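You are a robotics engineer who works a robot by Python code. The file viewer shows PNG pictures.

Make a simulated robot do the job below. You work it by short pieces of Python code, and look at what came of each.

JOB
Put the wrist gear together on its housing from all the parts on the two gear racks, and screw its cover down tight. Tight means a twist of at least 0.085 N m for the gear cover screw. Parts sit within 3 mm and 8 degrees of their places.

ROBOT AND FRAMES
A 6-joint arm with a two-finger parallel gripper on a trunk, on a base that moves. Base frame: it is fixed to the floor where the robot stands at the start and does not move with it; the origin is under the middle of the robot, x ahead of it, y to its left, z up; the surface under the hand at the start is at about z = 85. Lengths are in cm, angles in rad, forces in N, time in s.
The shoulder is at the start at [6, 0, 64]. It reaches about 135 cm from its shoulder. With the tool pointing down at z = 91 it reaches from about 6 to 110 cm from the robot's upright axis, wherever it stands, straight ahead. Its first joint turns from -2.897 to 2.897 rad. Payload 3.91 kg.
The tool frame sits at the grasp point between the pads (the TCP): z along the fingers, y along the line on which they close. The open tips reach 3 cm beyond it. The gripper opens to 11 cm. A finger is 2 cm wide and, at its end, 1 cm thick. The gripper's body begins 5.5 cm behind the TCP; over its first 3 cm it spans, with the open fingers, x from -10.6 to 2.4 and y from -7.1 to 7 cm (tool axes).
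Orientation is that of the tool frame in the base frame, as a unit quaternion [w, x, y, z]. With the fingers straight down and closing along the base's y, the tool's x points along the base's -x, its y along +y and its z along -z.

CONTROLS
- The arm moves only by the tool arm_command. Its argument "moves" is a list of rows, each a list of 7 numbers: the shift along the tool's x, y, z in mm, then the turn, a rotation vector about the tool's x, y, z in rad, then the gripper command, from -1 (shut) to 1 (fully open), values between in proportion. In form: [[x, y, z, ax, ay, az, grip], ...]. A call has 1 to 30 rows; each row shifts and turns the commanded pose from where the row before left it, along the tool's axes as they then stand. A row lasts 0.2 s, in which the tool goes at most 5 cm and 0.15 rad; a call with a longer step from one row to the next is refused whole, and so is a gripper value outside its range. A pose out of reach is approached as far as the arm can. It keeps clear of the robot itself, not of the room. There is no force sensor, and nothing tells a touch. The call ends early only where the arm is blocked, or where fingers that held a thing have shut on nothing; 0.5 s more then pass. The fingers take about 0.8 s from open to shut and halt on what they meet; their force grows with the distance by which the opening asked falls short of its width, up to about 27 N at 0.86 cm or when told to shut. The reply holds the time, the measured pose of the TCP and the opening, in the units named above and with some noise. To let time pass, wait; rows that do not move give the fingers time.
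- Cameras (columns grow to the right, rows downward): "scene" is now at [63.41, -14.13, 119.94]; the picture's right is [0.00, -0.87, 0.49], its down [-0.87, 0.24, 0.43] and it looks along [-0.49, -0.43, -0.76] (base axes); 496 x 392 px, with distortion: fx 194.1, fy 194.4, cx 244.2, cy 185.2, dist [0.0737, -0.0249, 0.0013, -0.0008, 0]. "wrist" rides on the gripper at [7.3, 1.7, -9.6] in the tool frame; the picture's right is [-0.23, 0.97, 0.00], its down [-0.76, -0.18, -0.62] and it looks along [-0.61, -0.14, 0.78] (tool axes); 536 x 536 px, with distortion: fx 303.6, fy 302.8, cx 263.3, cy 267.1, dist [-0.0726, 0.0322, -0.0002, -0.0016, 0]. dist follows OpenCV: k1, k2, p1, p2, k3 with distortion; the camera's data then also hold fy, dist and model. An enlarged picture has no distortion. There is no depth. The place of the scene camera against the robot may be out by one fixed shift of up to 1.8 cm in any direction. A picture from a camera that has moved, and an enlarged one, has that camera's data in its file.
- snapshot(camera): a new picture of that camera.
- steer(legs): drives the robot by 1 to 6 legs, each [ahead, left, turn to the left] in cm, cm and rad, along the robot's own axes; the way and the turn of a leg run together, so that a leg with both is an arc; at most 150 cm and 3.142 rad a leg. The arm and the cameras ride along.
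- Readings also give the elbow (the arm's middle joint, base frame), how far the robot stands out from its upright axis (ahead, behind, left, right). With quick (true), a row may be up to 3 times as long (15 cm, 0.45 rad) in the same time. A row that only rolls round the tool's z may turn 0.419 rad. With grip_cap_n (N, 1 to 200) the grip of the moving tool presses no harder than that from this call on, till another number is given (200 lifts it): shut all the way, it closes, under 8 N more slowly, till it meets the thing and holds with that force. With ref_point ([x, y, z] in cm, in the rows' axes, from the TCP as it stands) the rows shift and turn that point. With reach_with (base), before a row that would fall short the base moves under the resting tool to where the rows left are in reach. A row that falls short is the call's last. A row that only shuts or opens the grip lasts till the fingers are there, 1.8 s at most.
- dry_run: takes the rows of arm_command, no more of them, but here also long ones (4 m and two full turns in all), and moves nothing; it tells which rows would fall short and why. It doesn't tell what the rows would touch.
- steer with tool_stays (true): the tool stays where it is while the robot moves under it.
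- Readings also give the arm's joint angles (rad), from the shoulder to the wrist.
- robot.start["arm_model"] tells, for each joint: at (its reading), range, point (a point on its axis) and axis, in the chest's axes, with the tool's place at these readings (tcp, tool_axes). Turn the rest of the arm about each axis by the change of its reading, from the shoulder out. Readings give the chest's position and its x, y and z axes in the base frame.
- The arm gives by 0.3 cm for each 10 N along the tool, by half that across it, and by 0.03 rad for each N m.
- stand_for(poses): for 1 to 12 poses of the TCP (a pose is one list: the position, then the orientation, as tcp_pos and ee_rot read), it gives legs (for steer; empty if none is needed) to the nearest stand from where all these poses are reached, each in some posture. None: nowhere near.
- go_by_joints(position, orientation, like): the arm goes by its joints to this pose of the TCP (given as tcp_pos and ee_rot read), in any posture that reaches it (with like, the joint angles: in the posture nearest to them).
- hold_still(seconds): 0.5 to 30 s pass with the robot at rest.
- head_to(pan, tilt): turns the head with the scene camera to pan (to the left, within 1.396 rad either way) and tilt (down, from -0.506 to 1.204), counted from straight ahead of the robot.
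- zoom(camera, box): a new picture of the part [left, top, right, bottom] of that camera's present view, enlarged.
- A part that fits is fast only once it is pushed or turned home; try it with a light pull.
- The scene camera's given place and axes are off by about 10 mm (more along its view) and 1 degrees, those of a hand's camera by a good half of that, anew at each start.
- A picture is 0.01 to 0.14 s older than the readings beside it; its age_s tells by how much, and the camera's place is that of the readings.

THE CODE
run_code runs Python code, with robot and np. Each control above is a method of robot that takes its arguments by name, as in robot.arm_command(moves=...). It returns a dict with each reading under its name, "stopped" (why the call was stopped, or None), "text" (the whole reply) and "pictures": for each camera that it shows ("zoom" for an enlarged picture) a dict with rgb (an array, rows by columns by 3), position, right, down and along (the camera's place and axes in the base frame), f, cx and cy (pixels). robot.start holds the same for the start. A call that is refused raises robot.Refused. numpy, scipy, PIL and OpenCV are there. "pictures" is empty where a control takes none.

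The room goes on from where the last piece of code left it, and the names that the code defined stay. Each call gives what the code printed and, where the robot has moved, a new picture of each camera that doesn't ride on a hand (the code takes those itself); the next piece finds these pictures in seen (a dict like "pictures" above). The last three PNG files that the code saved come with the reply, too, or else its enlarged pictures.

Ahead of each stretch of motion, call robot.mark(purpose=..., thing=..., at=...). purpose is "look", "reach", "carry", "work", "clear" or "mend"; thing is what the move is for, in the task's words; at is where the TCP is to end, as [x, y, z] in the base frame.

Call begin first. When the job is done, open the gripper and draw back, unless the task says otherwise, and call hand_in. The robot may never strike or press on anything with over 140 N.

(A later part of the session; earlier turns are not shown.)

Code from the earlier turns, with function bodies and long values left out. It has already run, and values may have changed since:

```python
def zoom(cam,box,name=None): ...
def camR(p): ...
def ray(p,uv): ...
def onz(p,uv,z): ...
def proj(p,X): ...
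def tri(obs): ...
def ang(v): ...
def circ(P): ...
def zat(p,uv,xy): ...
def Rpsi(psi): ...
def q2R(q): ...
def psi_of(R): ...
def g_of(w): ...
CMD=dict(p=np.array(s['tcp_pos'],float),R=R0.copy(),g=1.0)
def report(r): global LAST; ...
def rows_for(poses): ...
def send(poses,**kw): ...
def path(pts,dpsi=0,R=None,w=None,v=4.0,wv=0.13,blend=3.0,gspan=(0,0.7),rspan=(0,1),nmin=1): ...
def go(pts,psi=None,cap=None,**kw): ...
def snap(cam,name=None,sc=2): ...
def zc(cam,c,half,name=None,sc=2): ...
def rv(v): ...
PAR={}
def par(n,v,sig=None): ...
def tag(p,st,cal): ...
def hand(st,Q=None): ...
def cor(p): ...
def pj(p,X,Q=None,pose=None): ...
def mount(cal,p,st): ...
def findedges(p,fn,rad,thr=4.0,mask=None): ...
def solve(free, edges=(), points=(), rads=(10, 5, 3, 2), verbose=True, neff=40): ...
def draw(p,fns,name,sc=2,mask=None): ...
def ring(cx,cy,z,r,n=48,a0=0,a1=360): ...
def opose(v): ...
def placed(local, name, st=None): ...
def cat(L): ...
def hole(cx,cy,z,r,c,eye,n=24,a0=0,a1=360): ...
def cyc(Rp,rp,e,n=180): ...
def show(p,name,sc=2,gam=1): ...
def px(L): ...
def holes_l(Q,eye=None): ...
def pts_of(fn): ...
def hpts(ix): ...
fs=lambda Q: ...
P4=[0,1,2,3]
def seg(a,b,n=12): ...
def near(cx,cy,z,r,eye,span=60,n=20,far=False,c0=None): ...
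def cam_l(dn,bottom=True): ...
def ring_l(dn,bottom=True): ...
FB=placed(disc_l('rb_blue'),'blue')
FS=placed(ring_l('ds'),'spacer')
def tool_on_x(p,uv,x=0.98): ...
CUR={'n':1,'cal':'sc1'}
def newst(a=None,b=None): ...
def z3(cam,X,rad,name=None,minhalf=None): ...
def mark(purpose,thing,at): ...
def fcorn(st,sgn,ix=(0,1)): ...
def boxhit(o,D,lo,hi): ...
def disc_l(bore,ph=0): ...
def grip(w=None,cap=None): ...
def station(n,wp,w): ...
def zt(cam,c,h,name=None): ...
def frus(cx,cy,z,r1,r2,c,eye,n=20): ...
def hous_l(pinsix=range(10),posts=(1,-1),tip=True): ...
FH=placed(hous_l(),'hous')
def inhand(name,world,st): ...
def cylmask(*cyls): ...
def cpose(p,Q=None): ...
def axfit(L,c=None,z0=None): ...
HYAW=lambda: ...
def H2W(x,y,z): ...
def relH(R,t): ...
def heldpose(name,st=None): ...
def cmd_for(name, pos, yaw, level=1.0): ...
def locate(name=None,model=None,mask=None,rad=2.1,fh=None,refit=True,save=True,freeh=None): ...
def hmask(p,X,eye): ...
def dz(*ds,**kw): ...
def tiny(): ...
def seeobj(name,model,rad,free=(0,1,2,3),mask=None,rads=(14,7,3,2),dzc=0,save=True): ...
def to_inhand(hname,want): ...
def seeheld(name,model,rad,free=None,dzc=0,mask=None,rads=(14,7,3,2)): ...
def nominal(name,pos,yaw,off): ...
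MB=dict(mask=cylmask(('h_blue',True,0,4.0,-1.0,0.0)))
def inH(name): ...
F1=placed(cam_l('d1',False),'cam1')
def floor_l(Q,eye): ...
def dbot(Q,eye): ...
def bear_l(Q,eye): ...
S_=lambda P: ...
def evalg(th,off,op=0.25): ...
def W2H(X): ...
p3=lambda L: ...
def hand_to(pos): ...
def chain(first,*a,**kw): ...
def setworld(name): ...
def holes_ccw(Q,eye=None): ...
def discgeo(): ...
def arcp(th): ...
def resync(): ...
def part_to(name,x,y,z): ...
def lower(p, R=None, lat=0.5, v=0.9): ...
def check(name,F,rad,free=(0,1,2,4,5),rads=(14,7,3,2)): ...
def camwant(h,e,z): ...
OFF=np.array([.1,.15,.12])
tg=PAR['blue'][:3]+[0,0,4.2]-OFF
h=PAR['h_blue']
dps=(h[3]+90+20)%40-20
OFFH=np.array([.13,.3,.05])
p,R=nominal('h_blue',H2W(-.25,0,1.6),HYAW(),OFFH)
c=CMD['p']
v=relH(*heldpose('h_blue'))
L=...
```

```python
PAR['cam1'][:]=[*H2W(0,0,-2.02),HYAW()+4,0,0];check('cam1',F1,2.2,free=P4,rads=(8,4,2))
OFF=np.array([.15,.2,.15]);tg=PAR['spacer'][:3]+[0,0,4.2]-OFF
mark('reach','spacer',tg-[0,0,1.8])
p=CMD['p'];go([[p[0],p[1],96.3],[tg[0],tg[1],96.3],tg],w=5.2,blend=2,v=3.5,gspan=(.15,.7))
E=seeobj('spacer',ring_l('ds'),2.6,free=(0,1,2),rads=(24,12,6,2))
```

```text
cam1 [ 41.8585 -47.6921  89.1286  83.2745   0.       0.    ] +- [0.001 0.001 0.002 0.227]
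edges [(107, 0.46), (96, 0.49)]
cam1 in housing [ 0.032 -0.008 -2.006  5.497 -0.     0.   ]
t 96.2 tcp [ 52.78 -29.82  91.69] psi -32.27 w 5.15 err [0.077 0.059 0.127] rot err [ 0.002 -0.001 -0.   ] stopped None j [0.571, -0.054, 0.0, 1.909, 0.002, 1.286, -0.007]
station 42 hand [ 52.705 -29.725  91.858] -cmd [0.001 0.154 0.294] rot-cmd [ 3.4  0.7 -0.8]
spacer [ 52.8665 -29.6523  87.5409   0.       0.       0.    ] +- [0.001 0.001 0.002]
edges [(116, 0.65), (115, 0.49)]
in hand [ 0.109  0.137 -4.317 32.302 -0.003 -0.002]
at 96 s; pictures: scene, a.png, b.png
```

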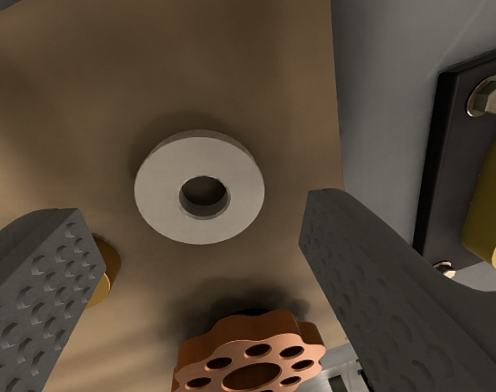

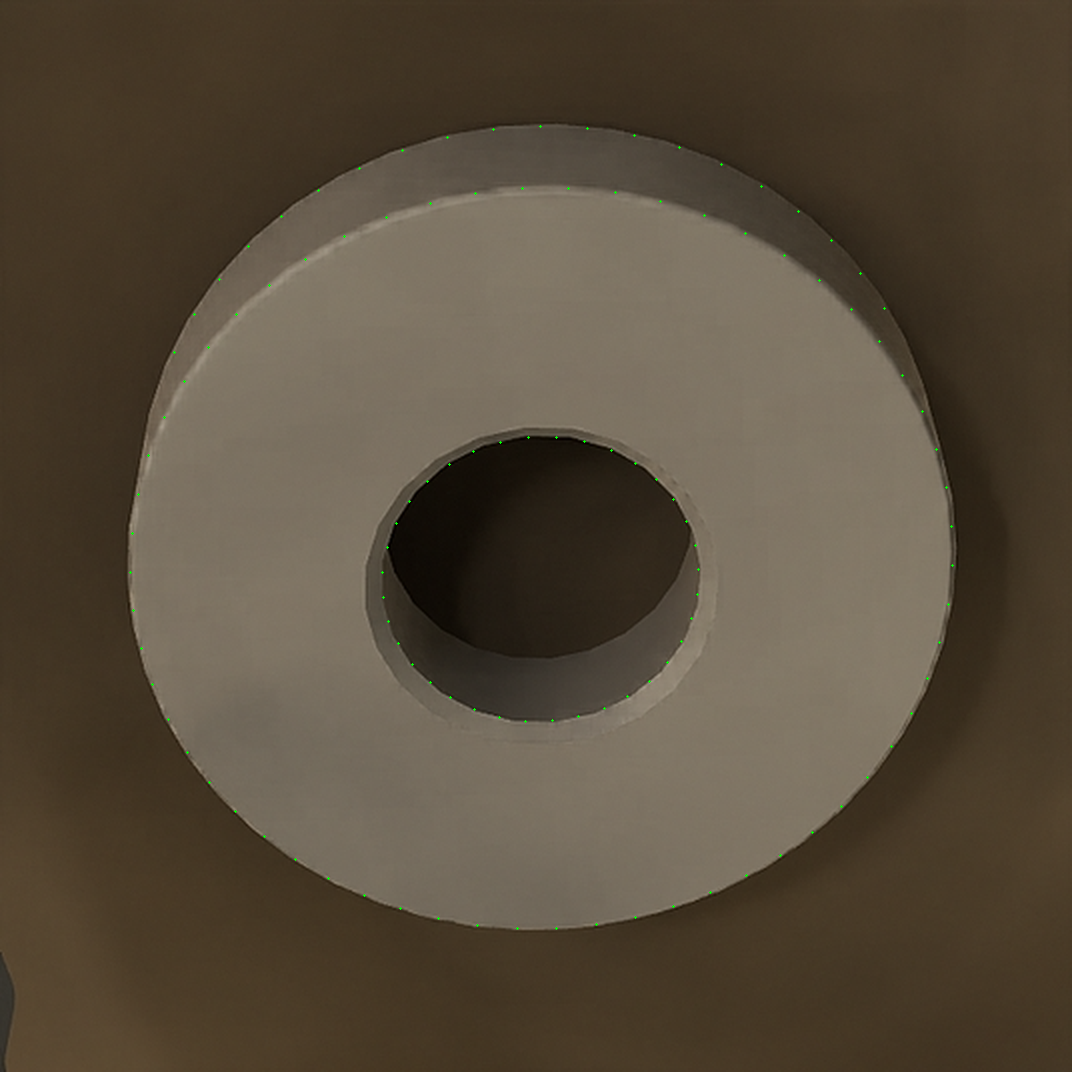

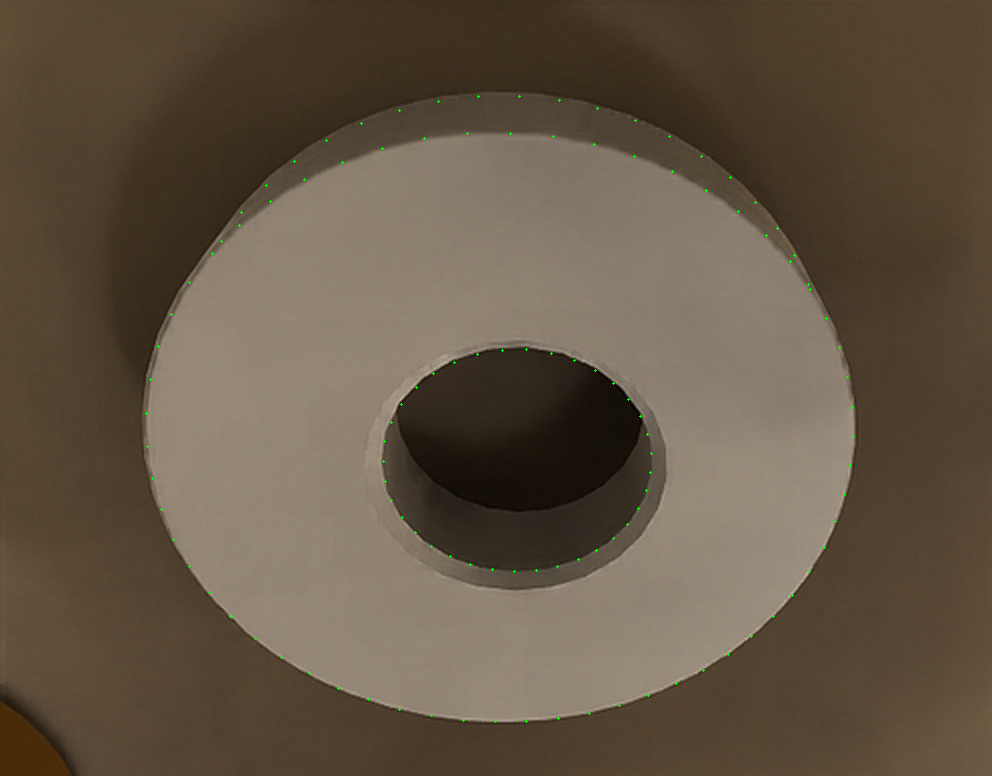

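```python
wnt=[0,0,-2.45]
go([to_inhand('h_spacer',wnt)],v=0.9);grip(cap=12);PAR['h_spacer'][:3]=wnt
E=seeheld('h_spacer',ring_l('ds'),2.6,free=[0,1,2,4,5],rads=(24,12,6,2))
OFFH=np.array([.18,.22,.15])
p,R=nominal('h_spacer',H2W(0,0,0.85),PAR['h_spacer'][3]-48.2,OFFH)
mark('carry','spacer',p-[0,0,2.05])
c=CMD['p'];go([[c[0],c[1],97.3],[p[0],p[1],97.3],p],R=R,blend=1.7,v=3.3,rspan=(.1,.8))
MS=dict(mask=cylmask(('h_spacer',True,0,2.08,-.85,0.0)))
L=locate('h_spacer',ring_l('ds'),MS,rad=2.5,freeh=[0,1,2,4,5],save=False);draw(L['a'],[L['G'],FH],'c.png')
```

```text
t 97.1 tcp [ 52.95 -29.72  89.8 ] psi -32.27 w 5.15 err [0.083 0.095 0.103] rot err [ 0.001  0.002 -0.   ] stopped None j [0.567, -0.045, 0.0, 1.937, 0.002, 1.25, -0.003]
t 98.6 tcp [ 52.94 -29.68  89.81] psi -32.27 w 3.89 err [0.073 0.135 0.113] rot err [ 0.  0. -0.] stopped None j [0.565, -0.045, 0.0, 1.939, 0.0, 1.246, -0.002]
station 43 hand [ 52.852 -29.703  89.838] -cmd [-0.015  0.112  0.141] rot-cmd [-0.2  0.6 -1.4]
h_spacer [-0.0367  0.0011 -2.2572 32.3022  0.0046 -0.0068] +- [0.001 0.001 0.002 0.002 0.001]
edges [(101, 0.38), (99, 0.86)]
t 101.7 tcp [ 41.82 -47.78  94.15] psi -48.41 w 3.89 err [0.132 0.19  0.059] rot err [-0.    -0.    -0.004] stopped None j [0.929, 0.009, 0.0, 1.801, 0.0, 1.33, -0.086]
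station 44 hand [ 41.891 -47.658  94.139] -cmd [0.204 0.312 0.047] rot-cmd [ 1.7  0.1 -2.4]
h_spacer [-0.0317 -0.0002 -2.2606 32.3022  0.0079 -0.0082] +- [0.001 0.001 0.002 0.002 0.001]
edges [(101, 0.5), (98, 1.15)]
st44 [-0.0744  0.1071 -0.0474 -0.0016  0.0011 -0.0008] +- [0.012 0.007 0.005 0.001 0.001 0.   ]
edges [(354, 0.17), (185, 0.28)]
hand [ 41.802 -47.569  94.098] -cmd [0.114 0.401 0.006] rot-cmd [ 0.1  1.1 -3.2] in housing [   0.141    0.074    2.964 -126.163    1.131    0.142]
PART in housing [  0.159   0.102   0.703 -93.861 -10.168  -1.383]
at 102 s; pictures: scene, a.png, b.png, c.png
```

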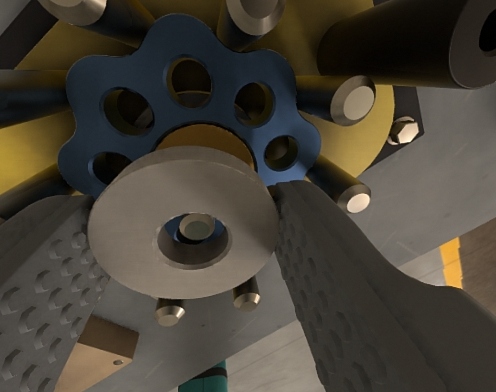

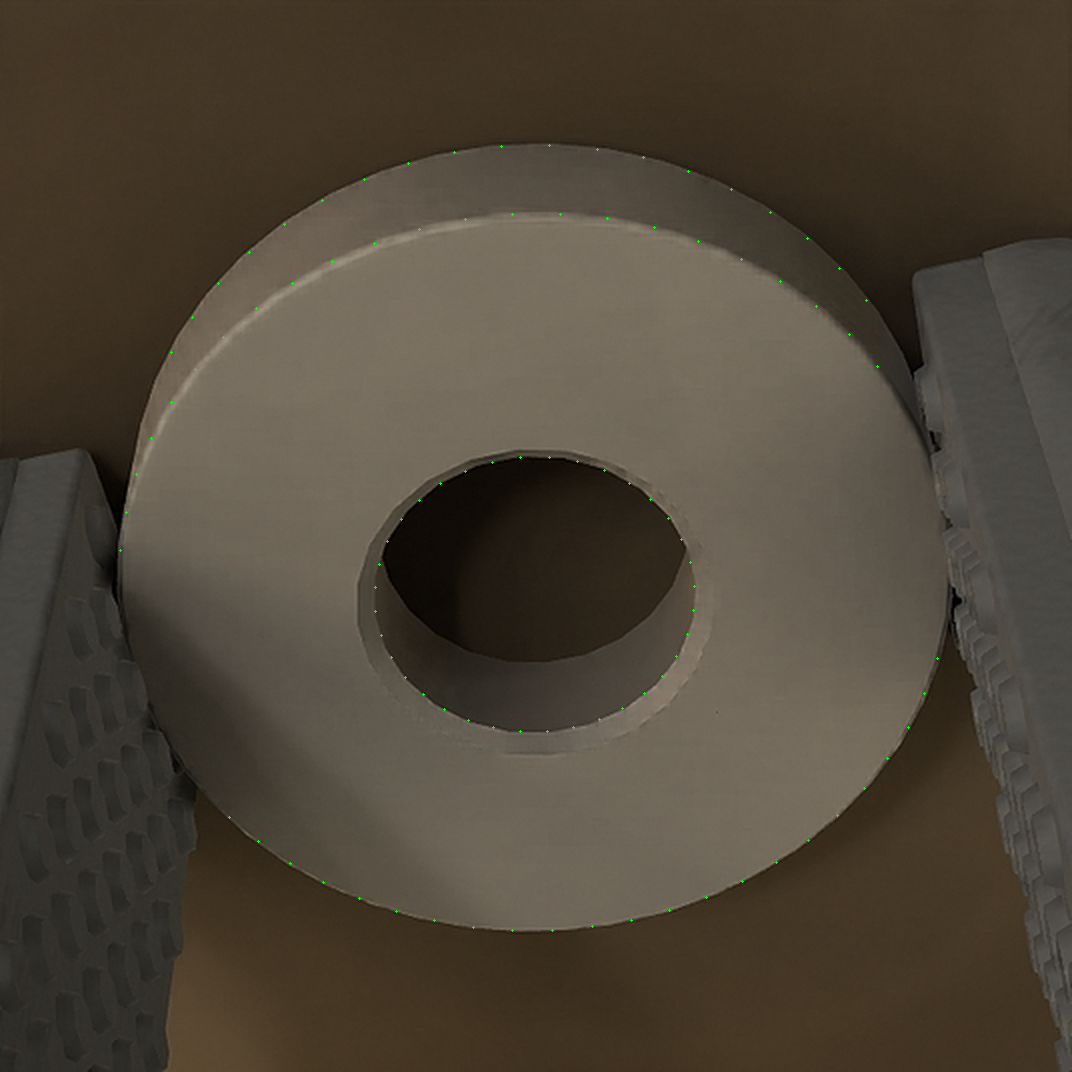

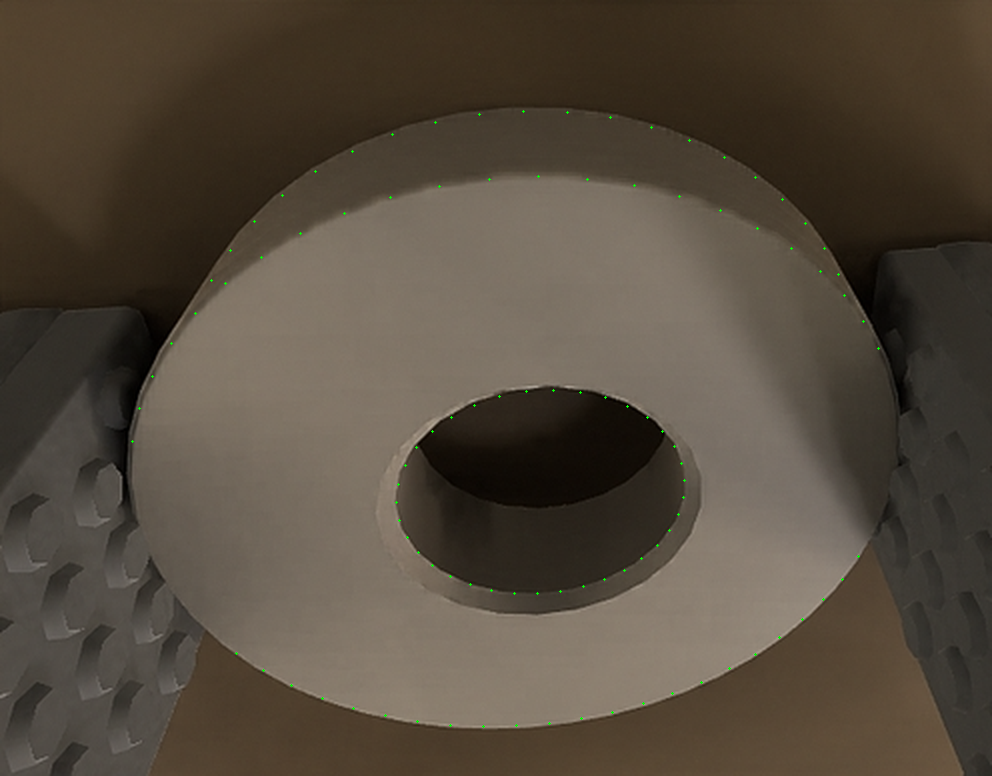

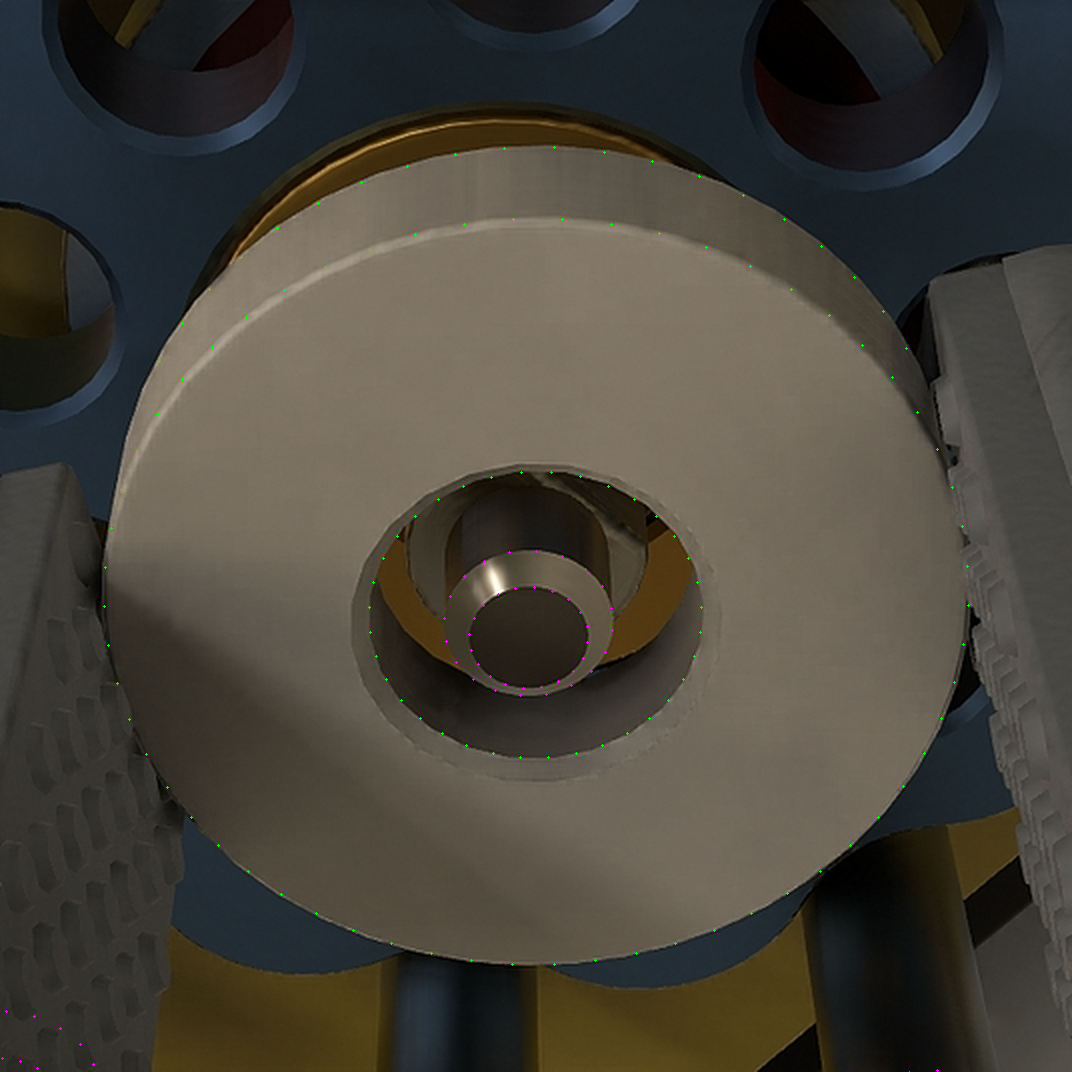

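```python
p=part_to('h_spacer',0.03,0.05,-1.25);c=CMD['p']
send([(np.array([p[0],p[1],z]),CMD['R'],-1.0) for z in c[2]-(c[2]-p[2])*np.array([.01,.08,.25,.45,.62,.8,.93,1])])
L=locate('h_spacer',ring_l('ds'),MS,rad=2.5,freeh=[0,1,2],save=False);show(L['a'],'a.png')
```

```text
t 103.7 tcp [ 41.88 -47.95  92.42] psi -48.41 w 3.89 err [0.169 0.157 0.282] rot err [ 0.004  0.    -0.004] stopped None j [0.932, 0.017, 0.0, 1.824, 0.003, 1.3, -0.089]
station 45 hand [ 41.738 -47.766  92.291] -cmd [0.027 0.341 0.153] rot-cmd [ 2.9 -2.9 -2.7]
h_spacer [-0.0361  0.0051 -2.2561 32.3022  0.0079 -0.0082] +- [0.001 0.001 0.002]
edges [(93, 0.45), (83, 1.29)]
st45 [ 0.0863 -0.0359 -0.0009  0.0017 -0.001   0.0001] +- [0.008 0.005 0.004 0.    0.001 0.   ]
edges [(374, 0.25), (132, 0.27)]
hand [ 41.835 -47.786  92.283] -cmd [0.124 0.321 0.144] rot-cmd [ 4.6 -3.8 -2.6] in housing [  -0.064   -0.005    1.148 -126.125   -2.785   -5.349]
PART in housing [ -0.027   0.015  -1.108 -93.828 -14.084  -6.881]
at 104 s; pictures: scene, a.png
```

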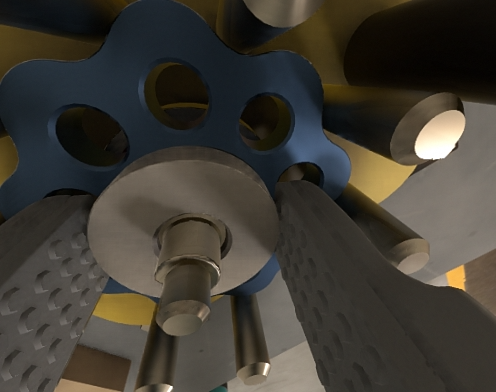

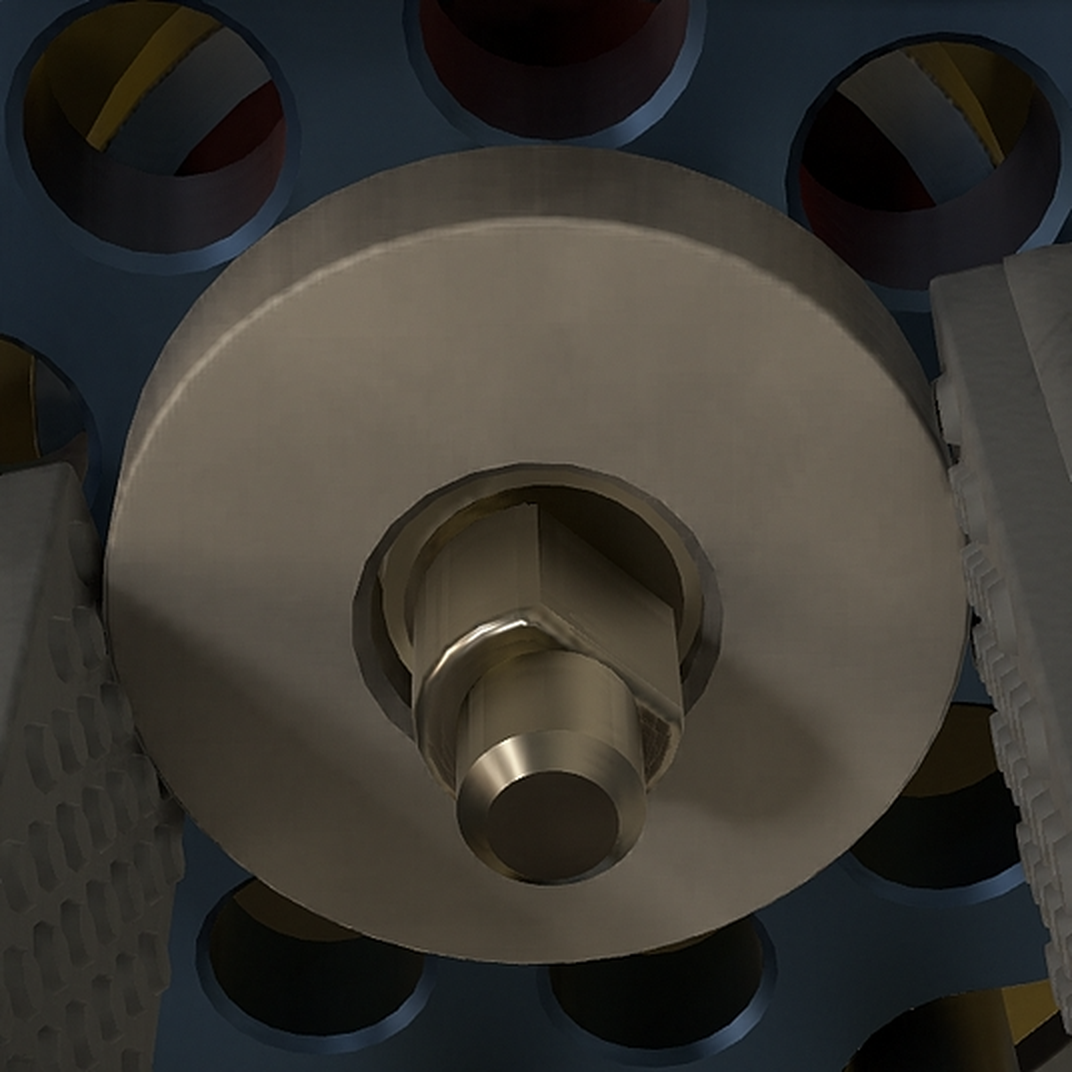

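```python
p=CMD['p']-[0,0,.08];send([(p,CMD['R'],-1.0),(p,CMD['R'],g_of(4.5))])
L=locate(save=False);PAR['spacer'][:]=[*H2W(0,0,-1.22),0,0,0];check('spacer',FS,2.5)
R_,t_=opose(PAR['cam2']);gc2=t_+R_@[.25,0,0]
OFF=np.array([.0,.15,.2]);tg=gc2+[0,0,4.2]-OFF
mark('reach','upper eccentric cam',tg-[0,0,2])
p=CMD['p'];go([[p[0],p[1],97],[tg[0],tg[1],97],tg],R=Rpsi(-90),w=4.2,blend=2,v=3.5,rspan=(.15,.85),gspan=(.3,.31))
E=seeobj('cam2',cam_l('d2'),2.2,rads=(24,12,6,2))
solve([('cam2',P4),('d2',[0,1,2,3,4,5])],E,rads=(4,3,2));inhand('h_cam2','cam2',CUR['n']);print(PAR['h_cam2'])
```

```text
t 105.1 tcp [ 41.73 -48.07  92.19] psi -48.41 w 4.52 err [0.019 0.037 0.132] rot err [ 0.004  0.005 -0.004] stopped None j [0.932, 0.019, 0.0, 1.824, 0.002, 1.3, -0.087]
station 46 hand [ 41.816 -47.872  92.292] -cmd [0.105 0.235 0.233] rot-cmd [ 4.6  2.2 -3.3]
st46 [ 0.0003 -0.0268 -0.0847  0.0001  0.0023  0.0005] +- [0.011 0.008 0.006 0.001 0.001 0.   ]
edges [(351, 0.27), (59, 0.83)]
hand [ 41.798 -47.896  92.198] -cmd [0.087 0.211 0.14 ] rot-cmd [ 4.8  4.5 -2.8] in housing [  -0.18     0.009    1.064 -126.136    5.371   -3.731]
spacer [ 41.8233 -47.7298  89.9512   0.       0.0019  -0.0027] +- [0.001 0.002 0.002 0.002 0.002]
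edges [(106, 0.69), (91, 0.67)]
spacer in housing [ -0.012   0.019  -1.183 -77.777  -2.248  -2.425]
t 108.4 tcp [ 53.24 -24.01  91.94] psi -90.00 w 4.24 err [0.163 0.1   0.22 ] rot err [ 0.004  0.001 -0.   ] stopped None j [0.473, -0.098, 0.0, 1.951, 0.002, 1.288, 1.098]
station 47 hand [ 53.162 -23.797  91.994] -cmd [0.085 0.313 0.274] rot-cmd [2.7 2.  1.7]
cam2 [ 52.9005 -23.8445  87.7782 -22.3929   0.       0.    ] +- [0.001 0.001 0.002 0.289]
edges [(130, 0.55), (137, 0.7)]
in hand [ 0.058 -0.253 -4.216 67.513  0.002 -0.003]
cam2 [ 52.9168 -23.8497  87.7854 -22.3095   0.       0.    ] +- [0.003 0.002 0.003 0.273]
d2 [1.4917 0.2408 0.6381 0.4354 0.9852 0.0661] +- [0.001 0.003 0.002 0.003 0.008 0.004]
edges [(140, 0.37), (139, 0.33)]
[ 0.063 -0.237 -4.209 67.596  0.002 -0.003]
at 108 s; pictures: scene, a.png, b.png
```

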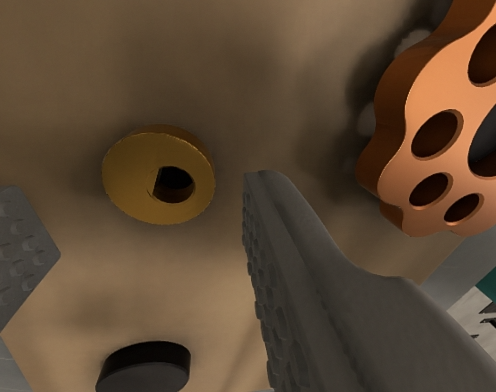

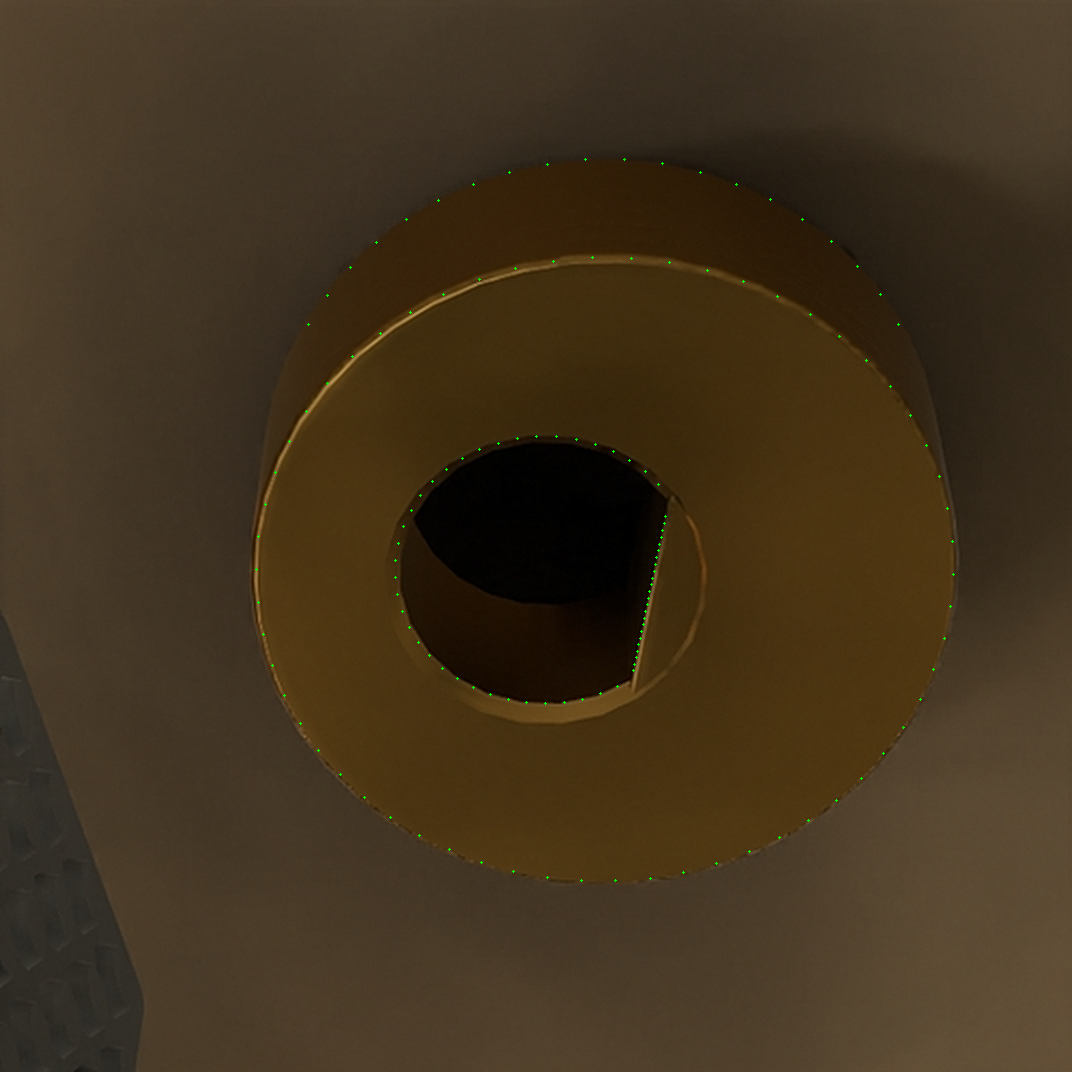

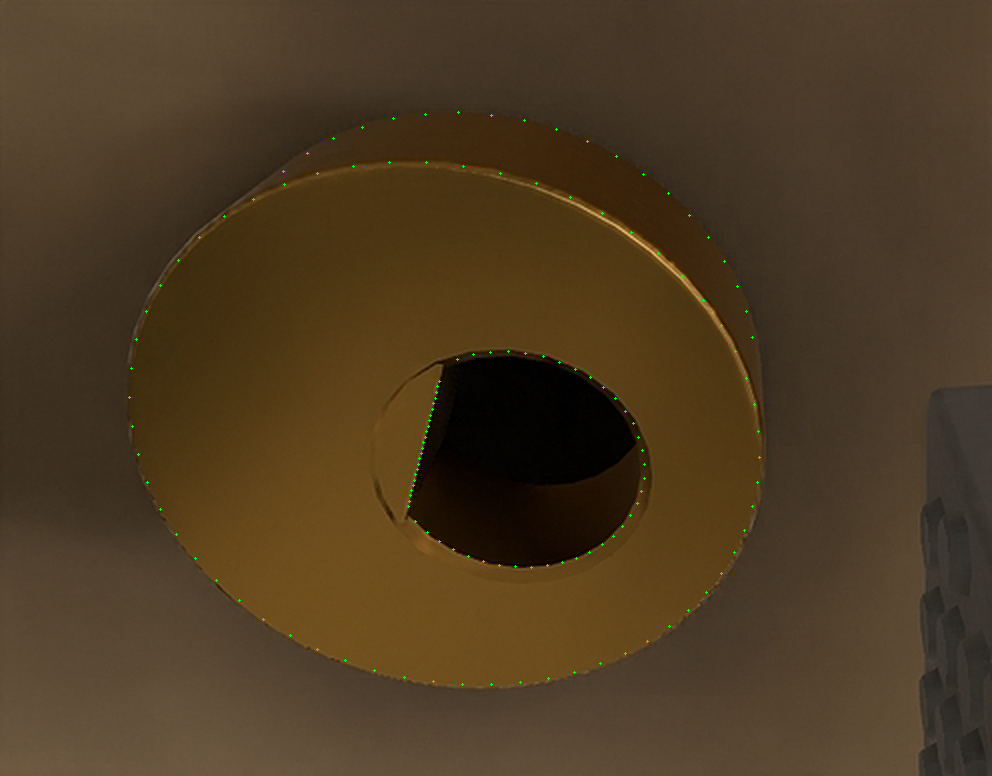

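```python
PAR['d2'][:]=[1.49,.248,.63,.44,.99,.07]
wnt=camwant('h_cam2',.248,-2.35)
go([to_inhand('h_cam2',wnt)],v=0.9);grip(cap=15);PAR['h_cam2'][:3]=wnt
E=seeheld('h_cam2',cam_l('d2'),2.2,rads=(24,12,6,2))
OFFH=np.array([.14,.3,.1])
p,R=nominal('h_cam2',H2W(0.0,0,2.2),HYAW(),OFFH)
mark('carry','upper eccentric cam',p-[0,0,2.4])
c=CMD['p'];go([[c[0],c[1],97.6],[p[0],p[1],97.6],p],R=R,blend=1.8,v=3.5,rspan=(.06,.88))
M2=dict(mask=cylmask(('h_cam2',True,.25,1.58,-1.05,0.03)))
L=locate('h_cam2',cam_l('d2'),M2,rad=1.9,save=False);draw(L['zw'],[L['G'],FH],'c.png')
```

```text
t 109.5 tcp [ 53.09 -24.22  90.13] psi -90.00 w 4.24 err [0.024 0.043 0.269] rot err [ 0.004  0.001 -0.   ] stopped None j [0.475, -0.091, 0.0, 1.977, 0.002, 1.253, 1.094]
t 110.6 tcp [ 53.13 -24.22  90.14] psi -90.00 w 2.95 err [0.064 0.043 0.279] rot err [ 0.004  0.004 -0.   ] stopped None j [0.475, -0.089, 0.0, 1.976, 0.002, 1.257, 1.094]
station 48 hand [ 53.224 -24.038  90.184] -cmd [0.158 0.225 0.323] rot-cmd [3.6 5.7 1.2]
h_cam2 [-0.0964 -0.224  -2.2781 67.5687 -0.0054  0.0013] +- [0.001 0.001 0.002 0.266 0.003 0.002]
edges [(124, 0.4), (115, 0.5)]
t 115.7 tcp [ 41.82 -47.8   95.71] psi 9.98 w 2.95 err [ 0.061 -0.016  0.198] rot err [-0.    -0.    -0.004] stopped None j [0.927, 0.005, 0.0, 1.777, 0.0, 1.36, -1.1]
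station 49 hand [ 41.91  -47.373  95.549] -cmd [0.151 0.412 0.037] rot-cmd [ 1.7  1.4 -5.3]
h_cam2 [-0.0894 -0.2155 -2.2663 68.7664 -0.0161 -0.002 ] +- [0.001 0.001 0.001 0.309 0.002 0.001]
edges [(123, 0.46), (111, 0.76)]
st49 [ 0.0106 -0.0701  0.1119 -0.0025 -0.0001 -0.0001] +- [0.014 0.01  0.009 0.001 0.001 0.   ]
edges [(382, 0.19), (256, 0.25)]
hand [ 41.922 -47.468  95.662] -cmd [0.162 0.317 0.15 ] rot-cmd [-0.8  1.3 -5.4] in housing [  0.265  -0.022   4.528 -67.879   1.102   1.069]
PART in housing [ 0.029 -0.018  2.262  0.886 -6.755 15.202]
at 116 s; pictures: scene, a.png, b.png, c.png
```

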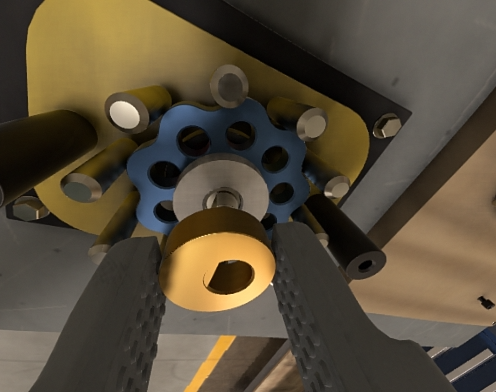

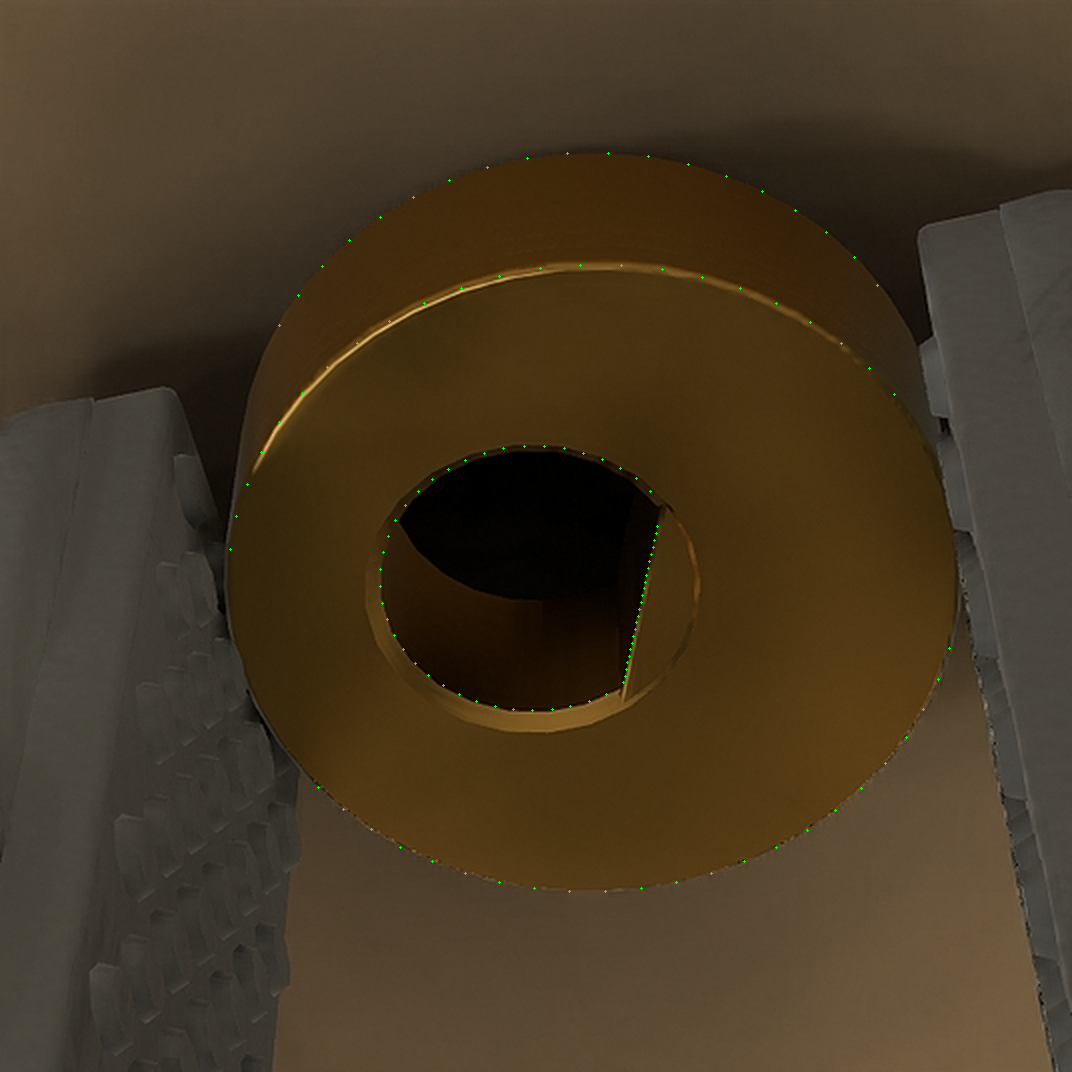

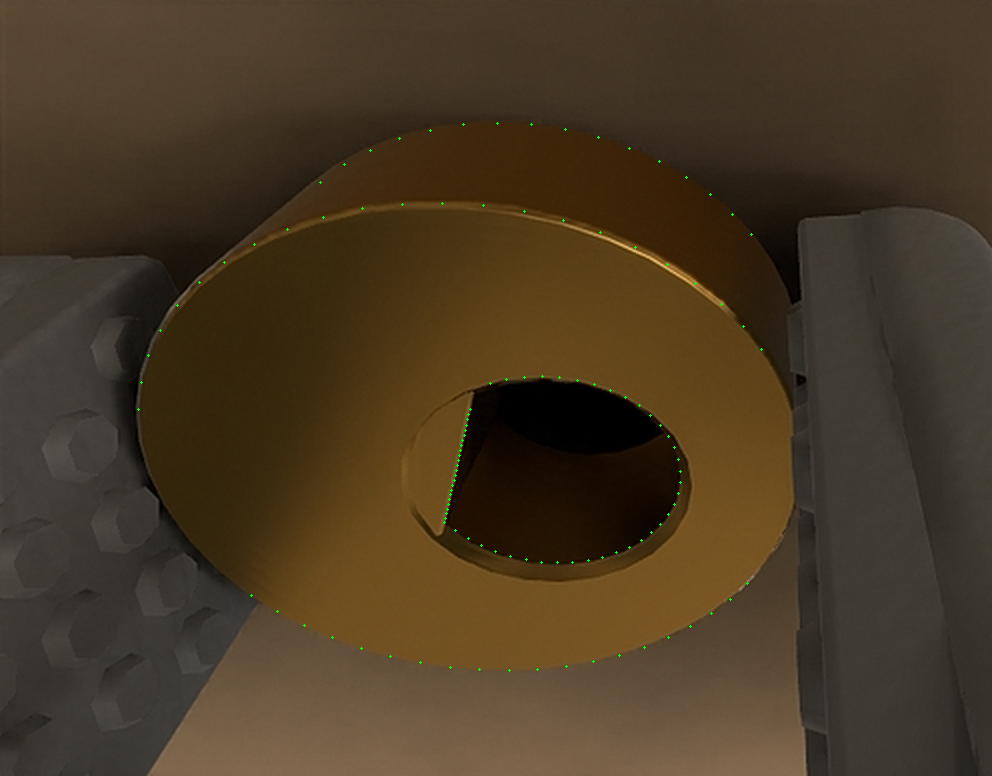

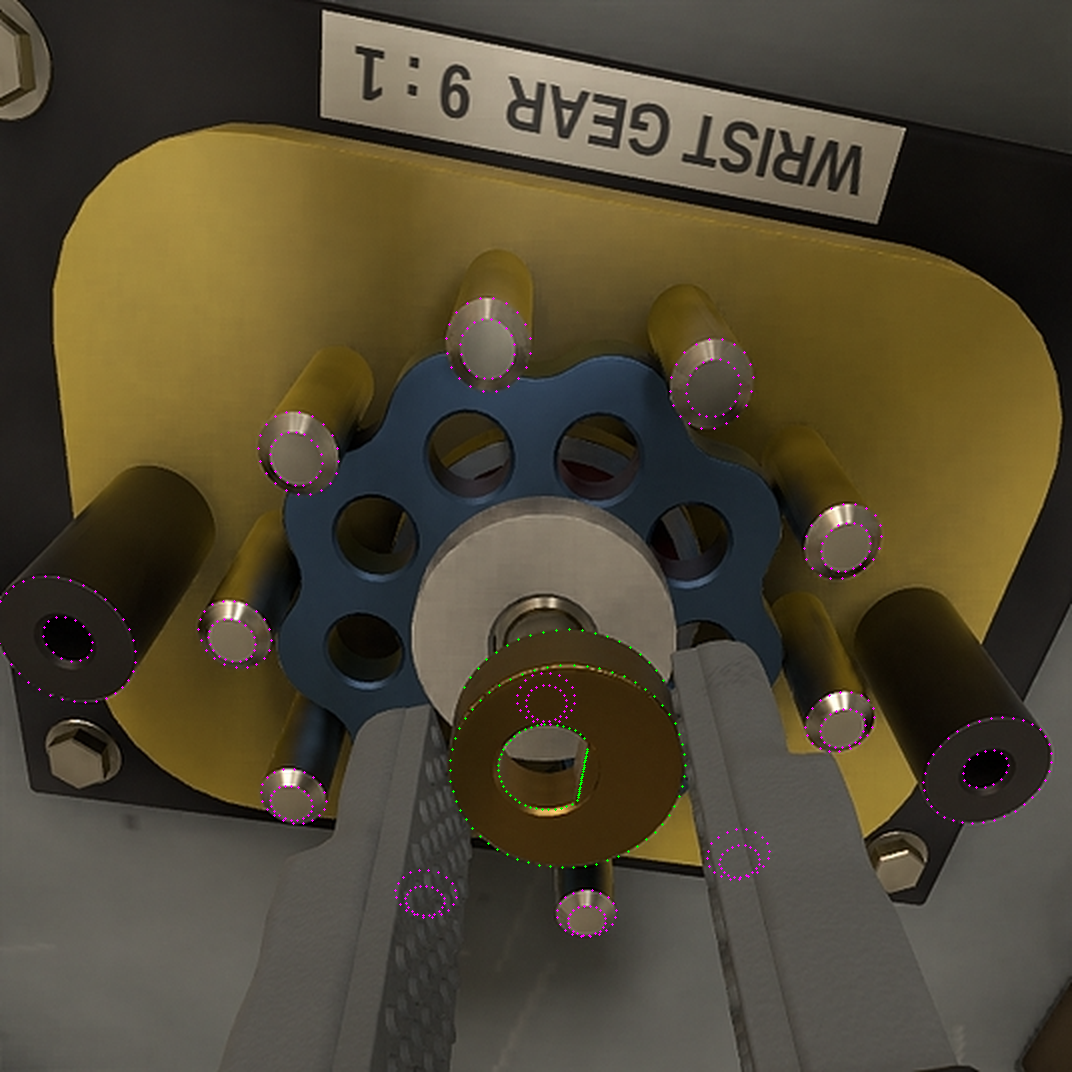

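```python
PAR['h_cam2'][:]=[-.094,-.221,-2.272,67.9,-.007,0]
lower(part_to('h_cam2',0.02,0.01,1.0),lat=.4,v=.6)
L=locate('h_cam2',cam_l('d2'),M2,rad=1.9,save=False,refit=False);draw(L['a'],[L['G'],FH],'c.png')
```

```text
t 116.8 tcp [ 41.75 -47.73  94.4 ] psi 9.98 w 2.95 err [0.017 0.051 0.144] rot err [-0.    -0.    -0.004] stopped None j [0.929, 0.007, 0.0, 1.796, 0.002, 1.337, -1.101]
station 50 hand [ 41.893 -47.473  94.493] -cmd [0.159 0.308 0.237] rot-cmd [ 2.2  2.2 -6.1]
st50 [-0.048  -0.0241 -0.0384 -0.0024 -0.0004  0.0005] +- [0.01  0.008 0.007 0.001 0.001 0.   ]
edges [(360, 0.22), (294, 0.27)]
hand [ 41.849 -47.517  94.459] -cmd [0.115 0.264 0.203] rot-cmd [-0.2  1.7 -5.5] in housing [  0.201   0.039   3.324 -67.885   1.652   0.585]
PART in housing [-0.04   0.046  1.053  0.015 -0.983  7.07 ]
at 117 s; pictures: scene, c.png
```

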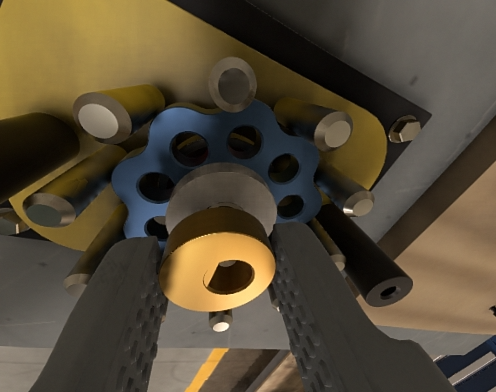

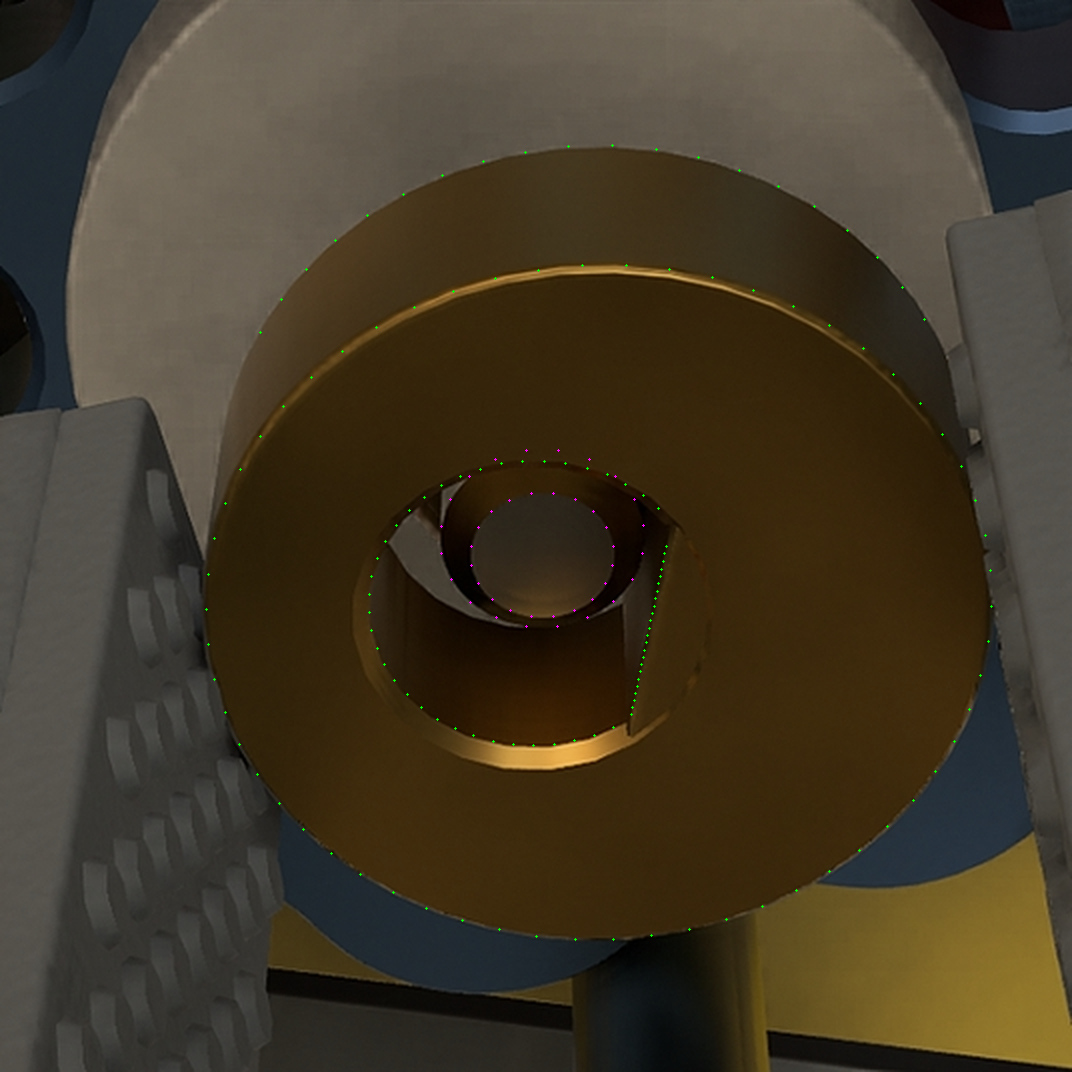

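```python
p=part_to('h_cam2',0.025,0.01,-0.28);mark('work','upper eccentric cam',p);c=CMD['p']
send([(np.array([p[0],p[1],z]),CMD['R'],-1.0) for z in c[2]-(c[2]-p[2])*np.array([.03,.12,.28,.5,.72,.9,1])])
L=locate('h_cam2',cam_l('d2'),M2,rad=1.9,save=False,freeh=[0,1,2]);draw(L['a'],[L['G'],FH],'c.png')
```

```text
t 118.4 tcp [ 41.89 -47.65  93.27] psi 9.98 w 2.95 err [0.107 0.075 0.347] rot err [-0.    -0.    -0.004] stopped None j [0.927, 0.01, 0.0, 1.815, 0.0, 1.314, -1.1]
station 51 hand [ 42.045 -47.479  93.273] -cmd [0.262 0.246 0.35 ] rot-cmd [ 0.1  0.9 -5.3]
h_cam2 [-0.0877 -0.2088 -2.2698 67.9    -0.007   0.    ] +- [0.001 0.001 0.001]
edges [(112, 0.88), (105, 0.62)]
st51 [-0.1161  0.0129 -0.0613 -0.0002  0.0006  0.0001] +- [0.008 0.007 0.006 0.    0.001 0.   ]
edges [(393, 0.23), (280, 0.31)]
hand [ 41.923 -47.468  93.208] -cmd [0.14  0.257 0.284] rot-cmd [-0.2  1.5 -5.3] in housing [  0.265  -0.024   2.073 -67.871   1.43    0.493]
PART in housing [ 0.038 -0.018 -0.196  0.029 -1.207  6.977]
at 118 s; pictures: scene, c.png
```

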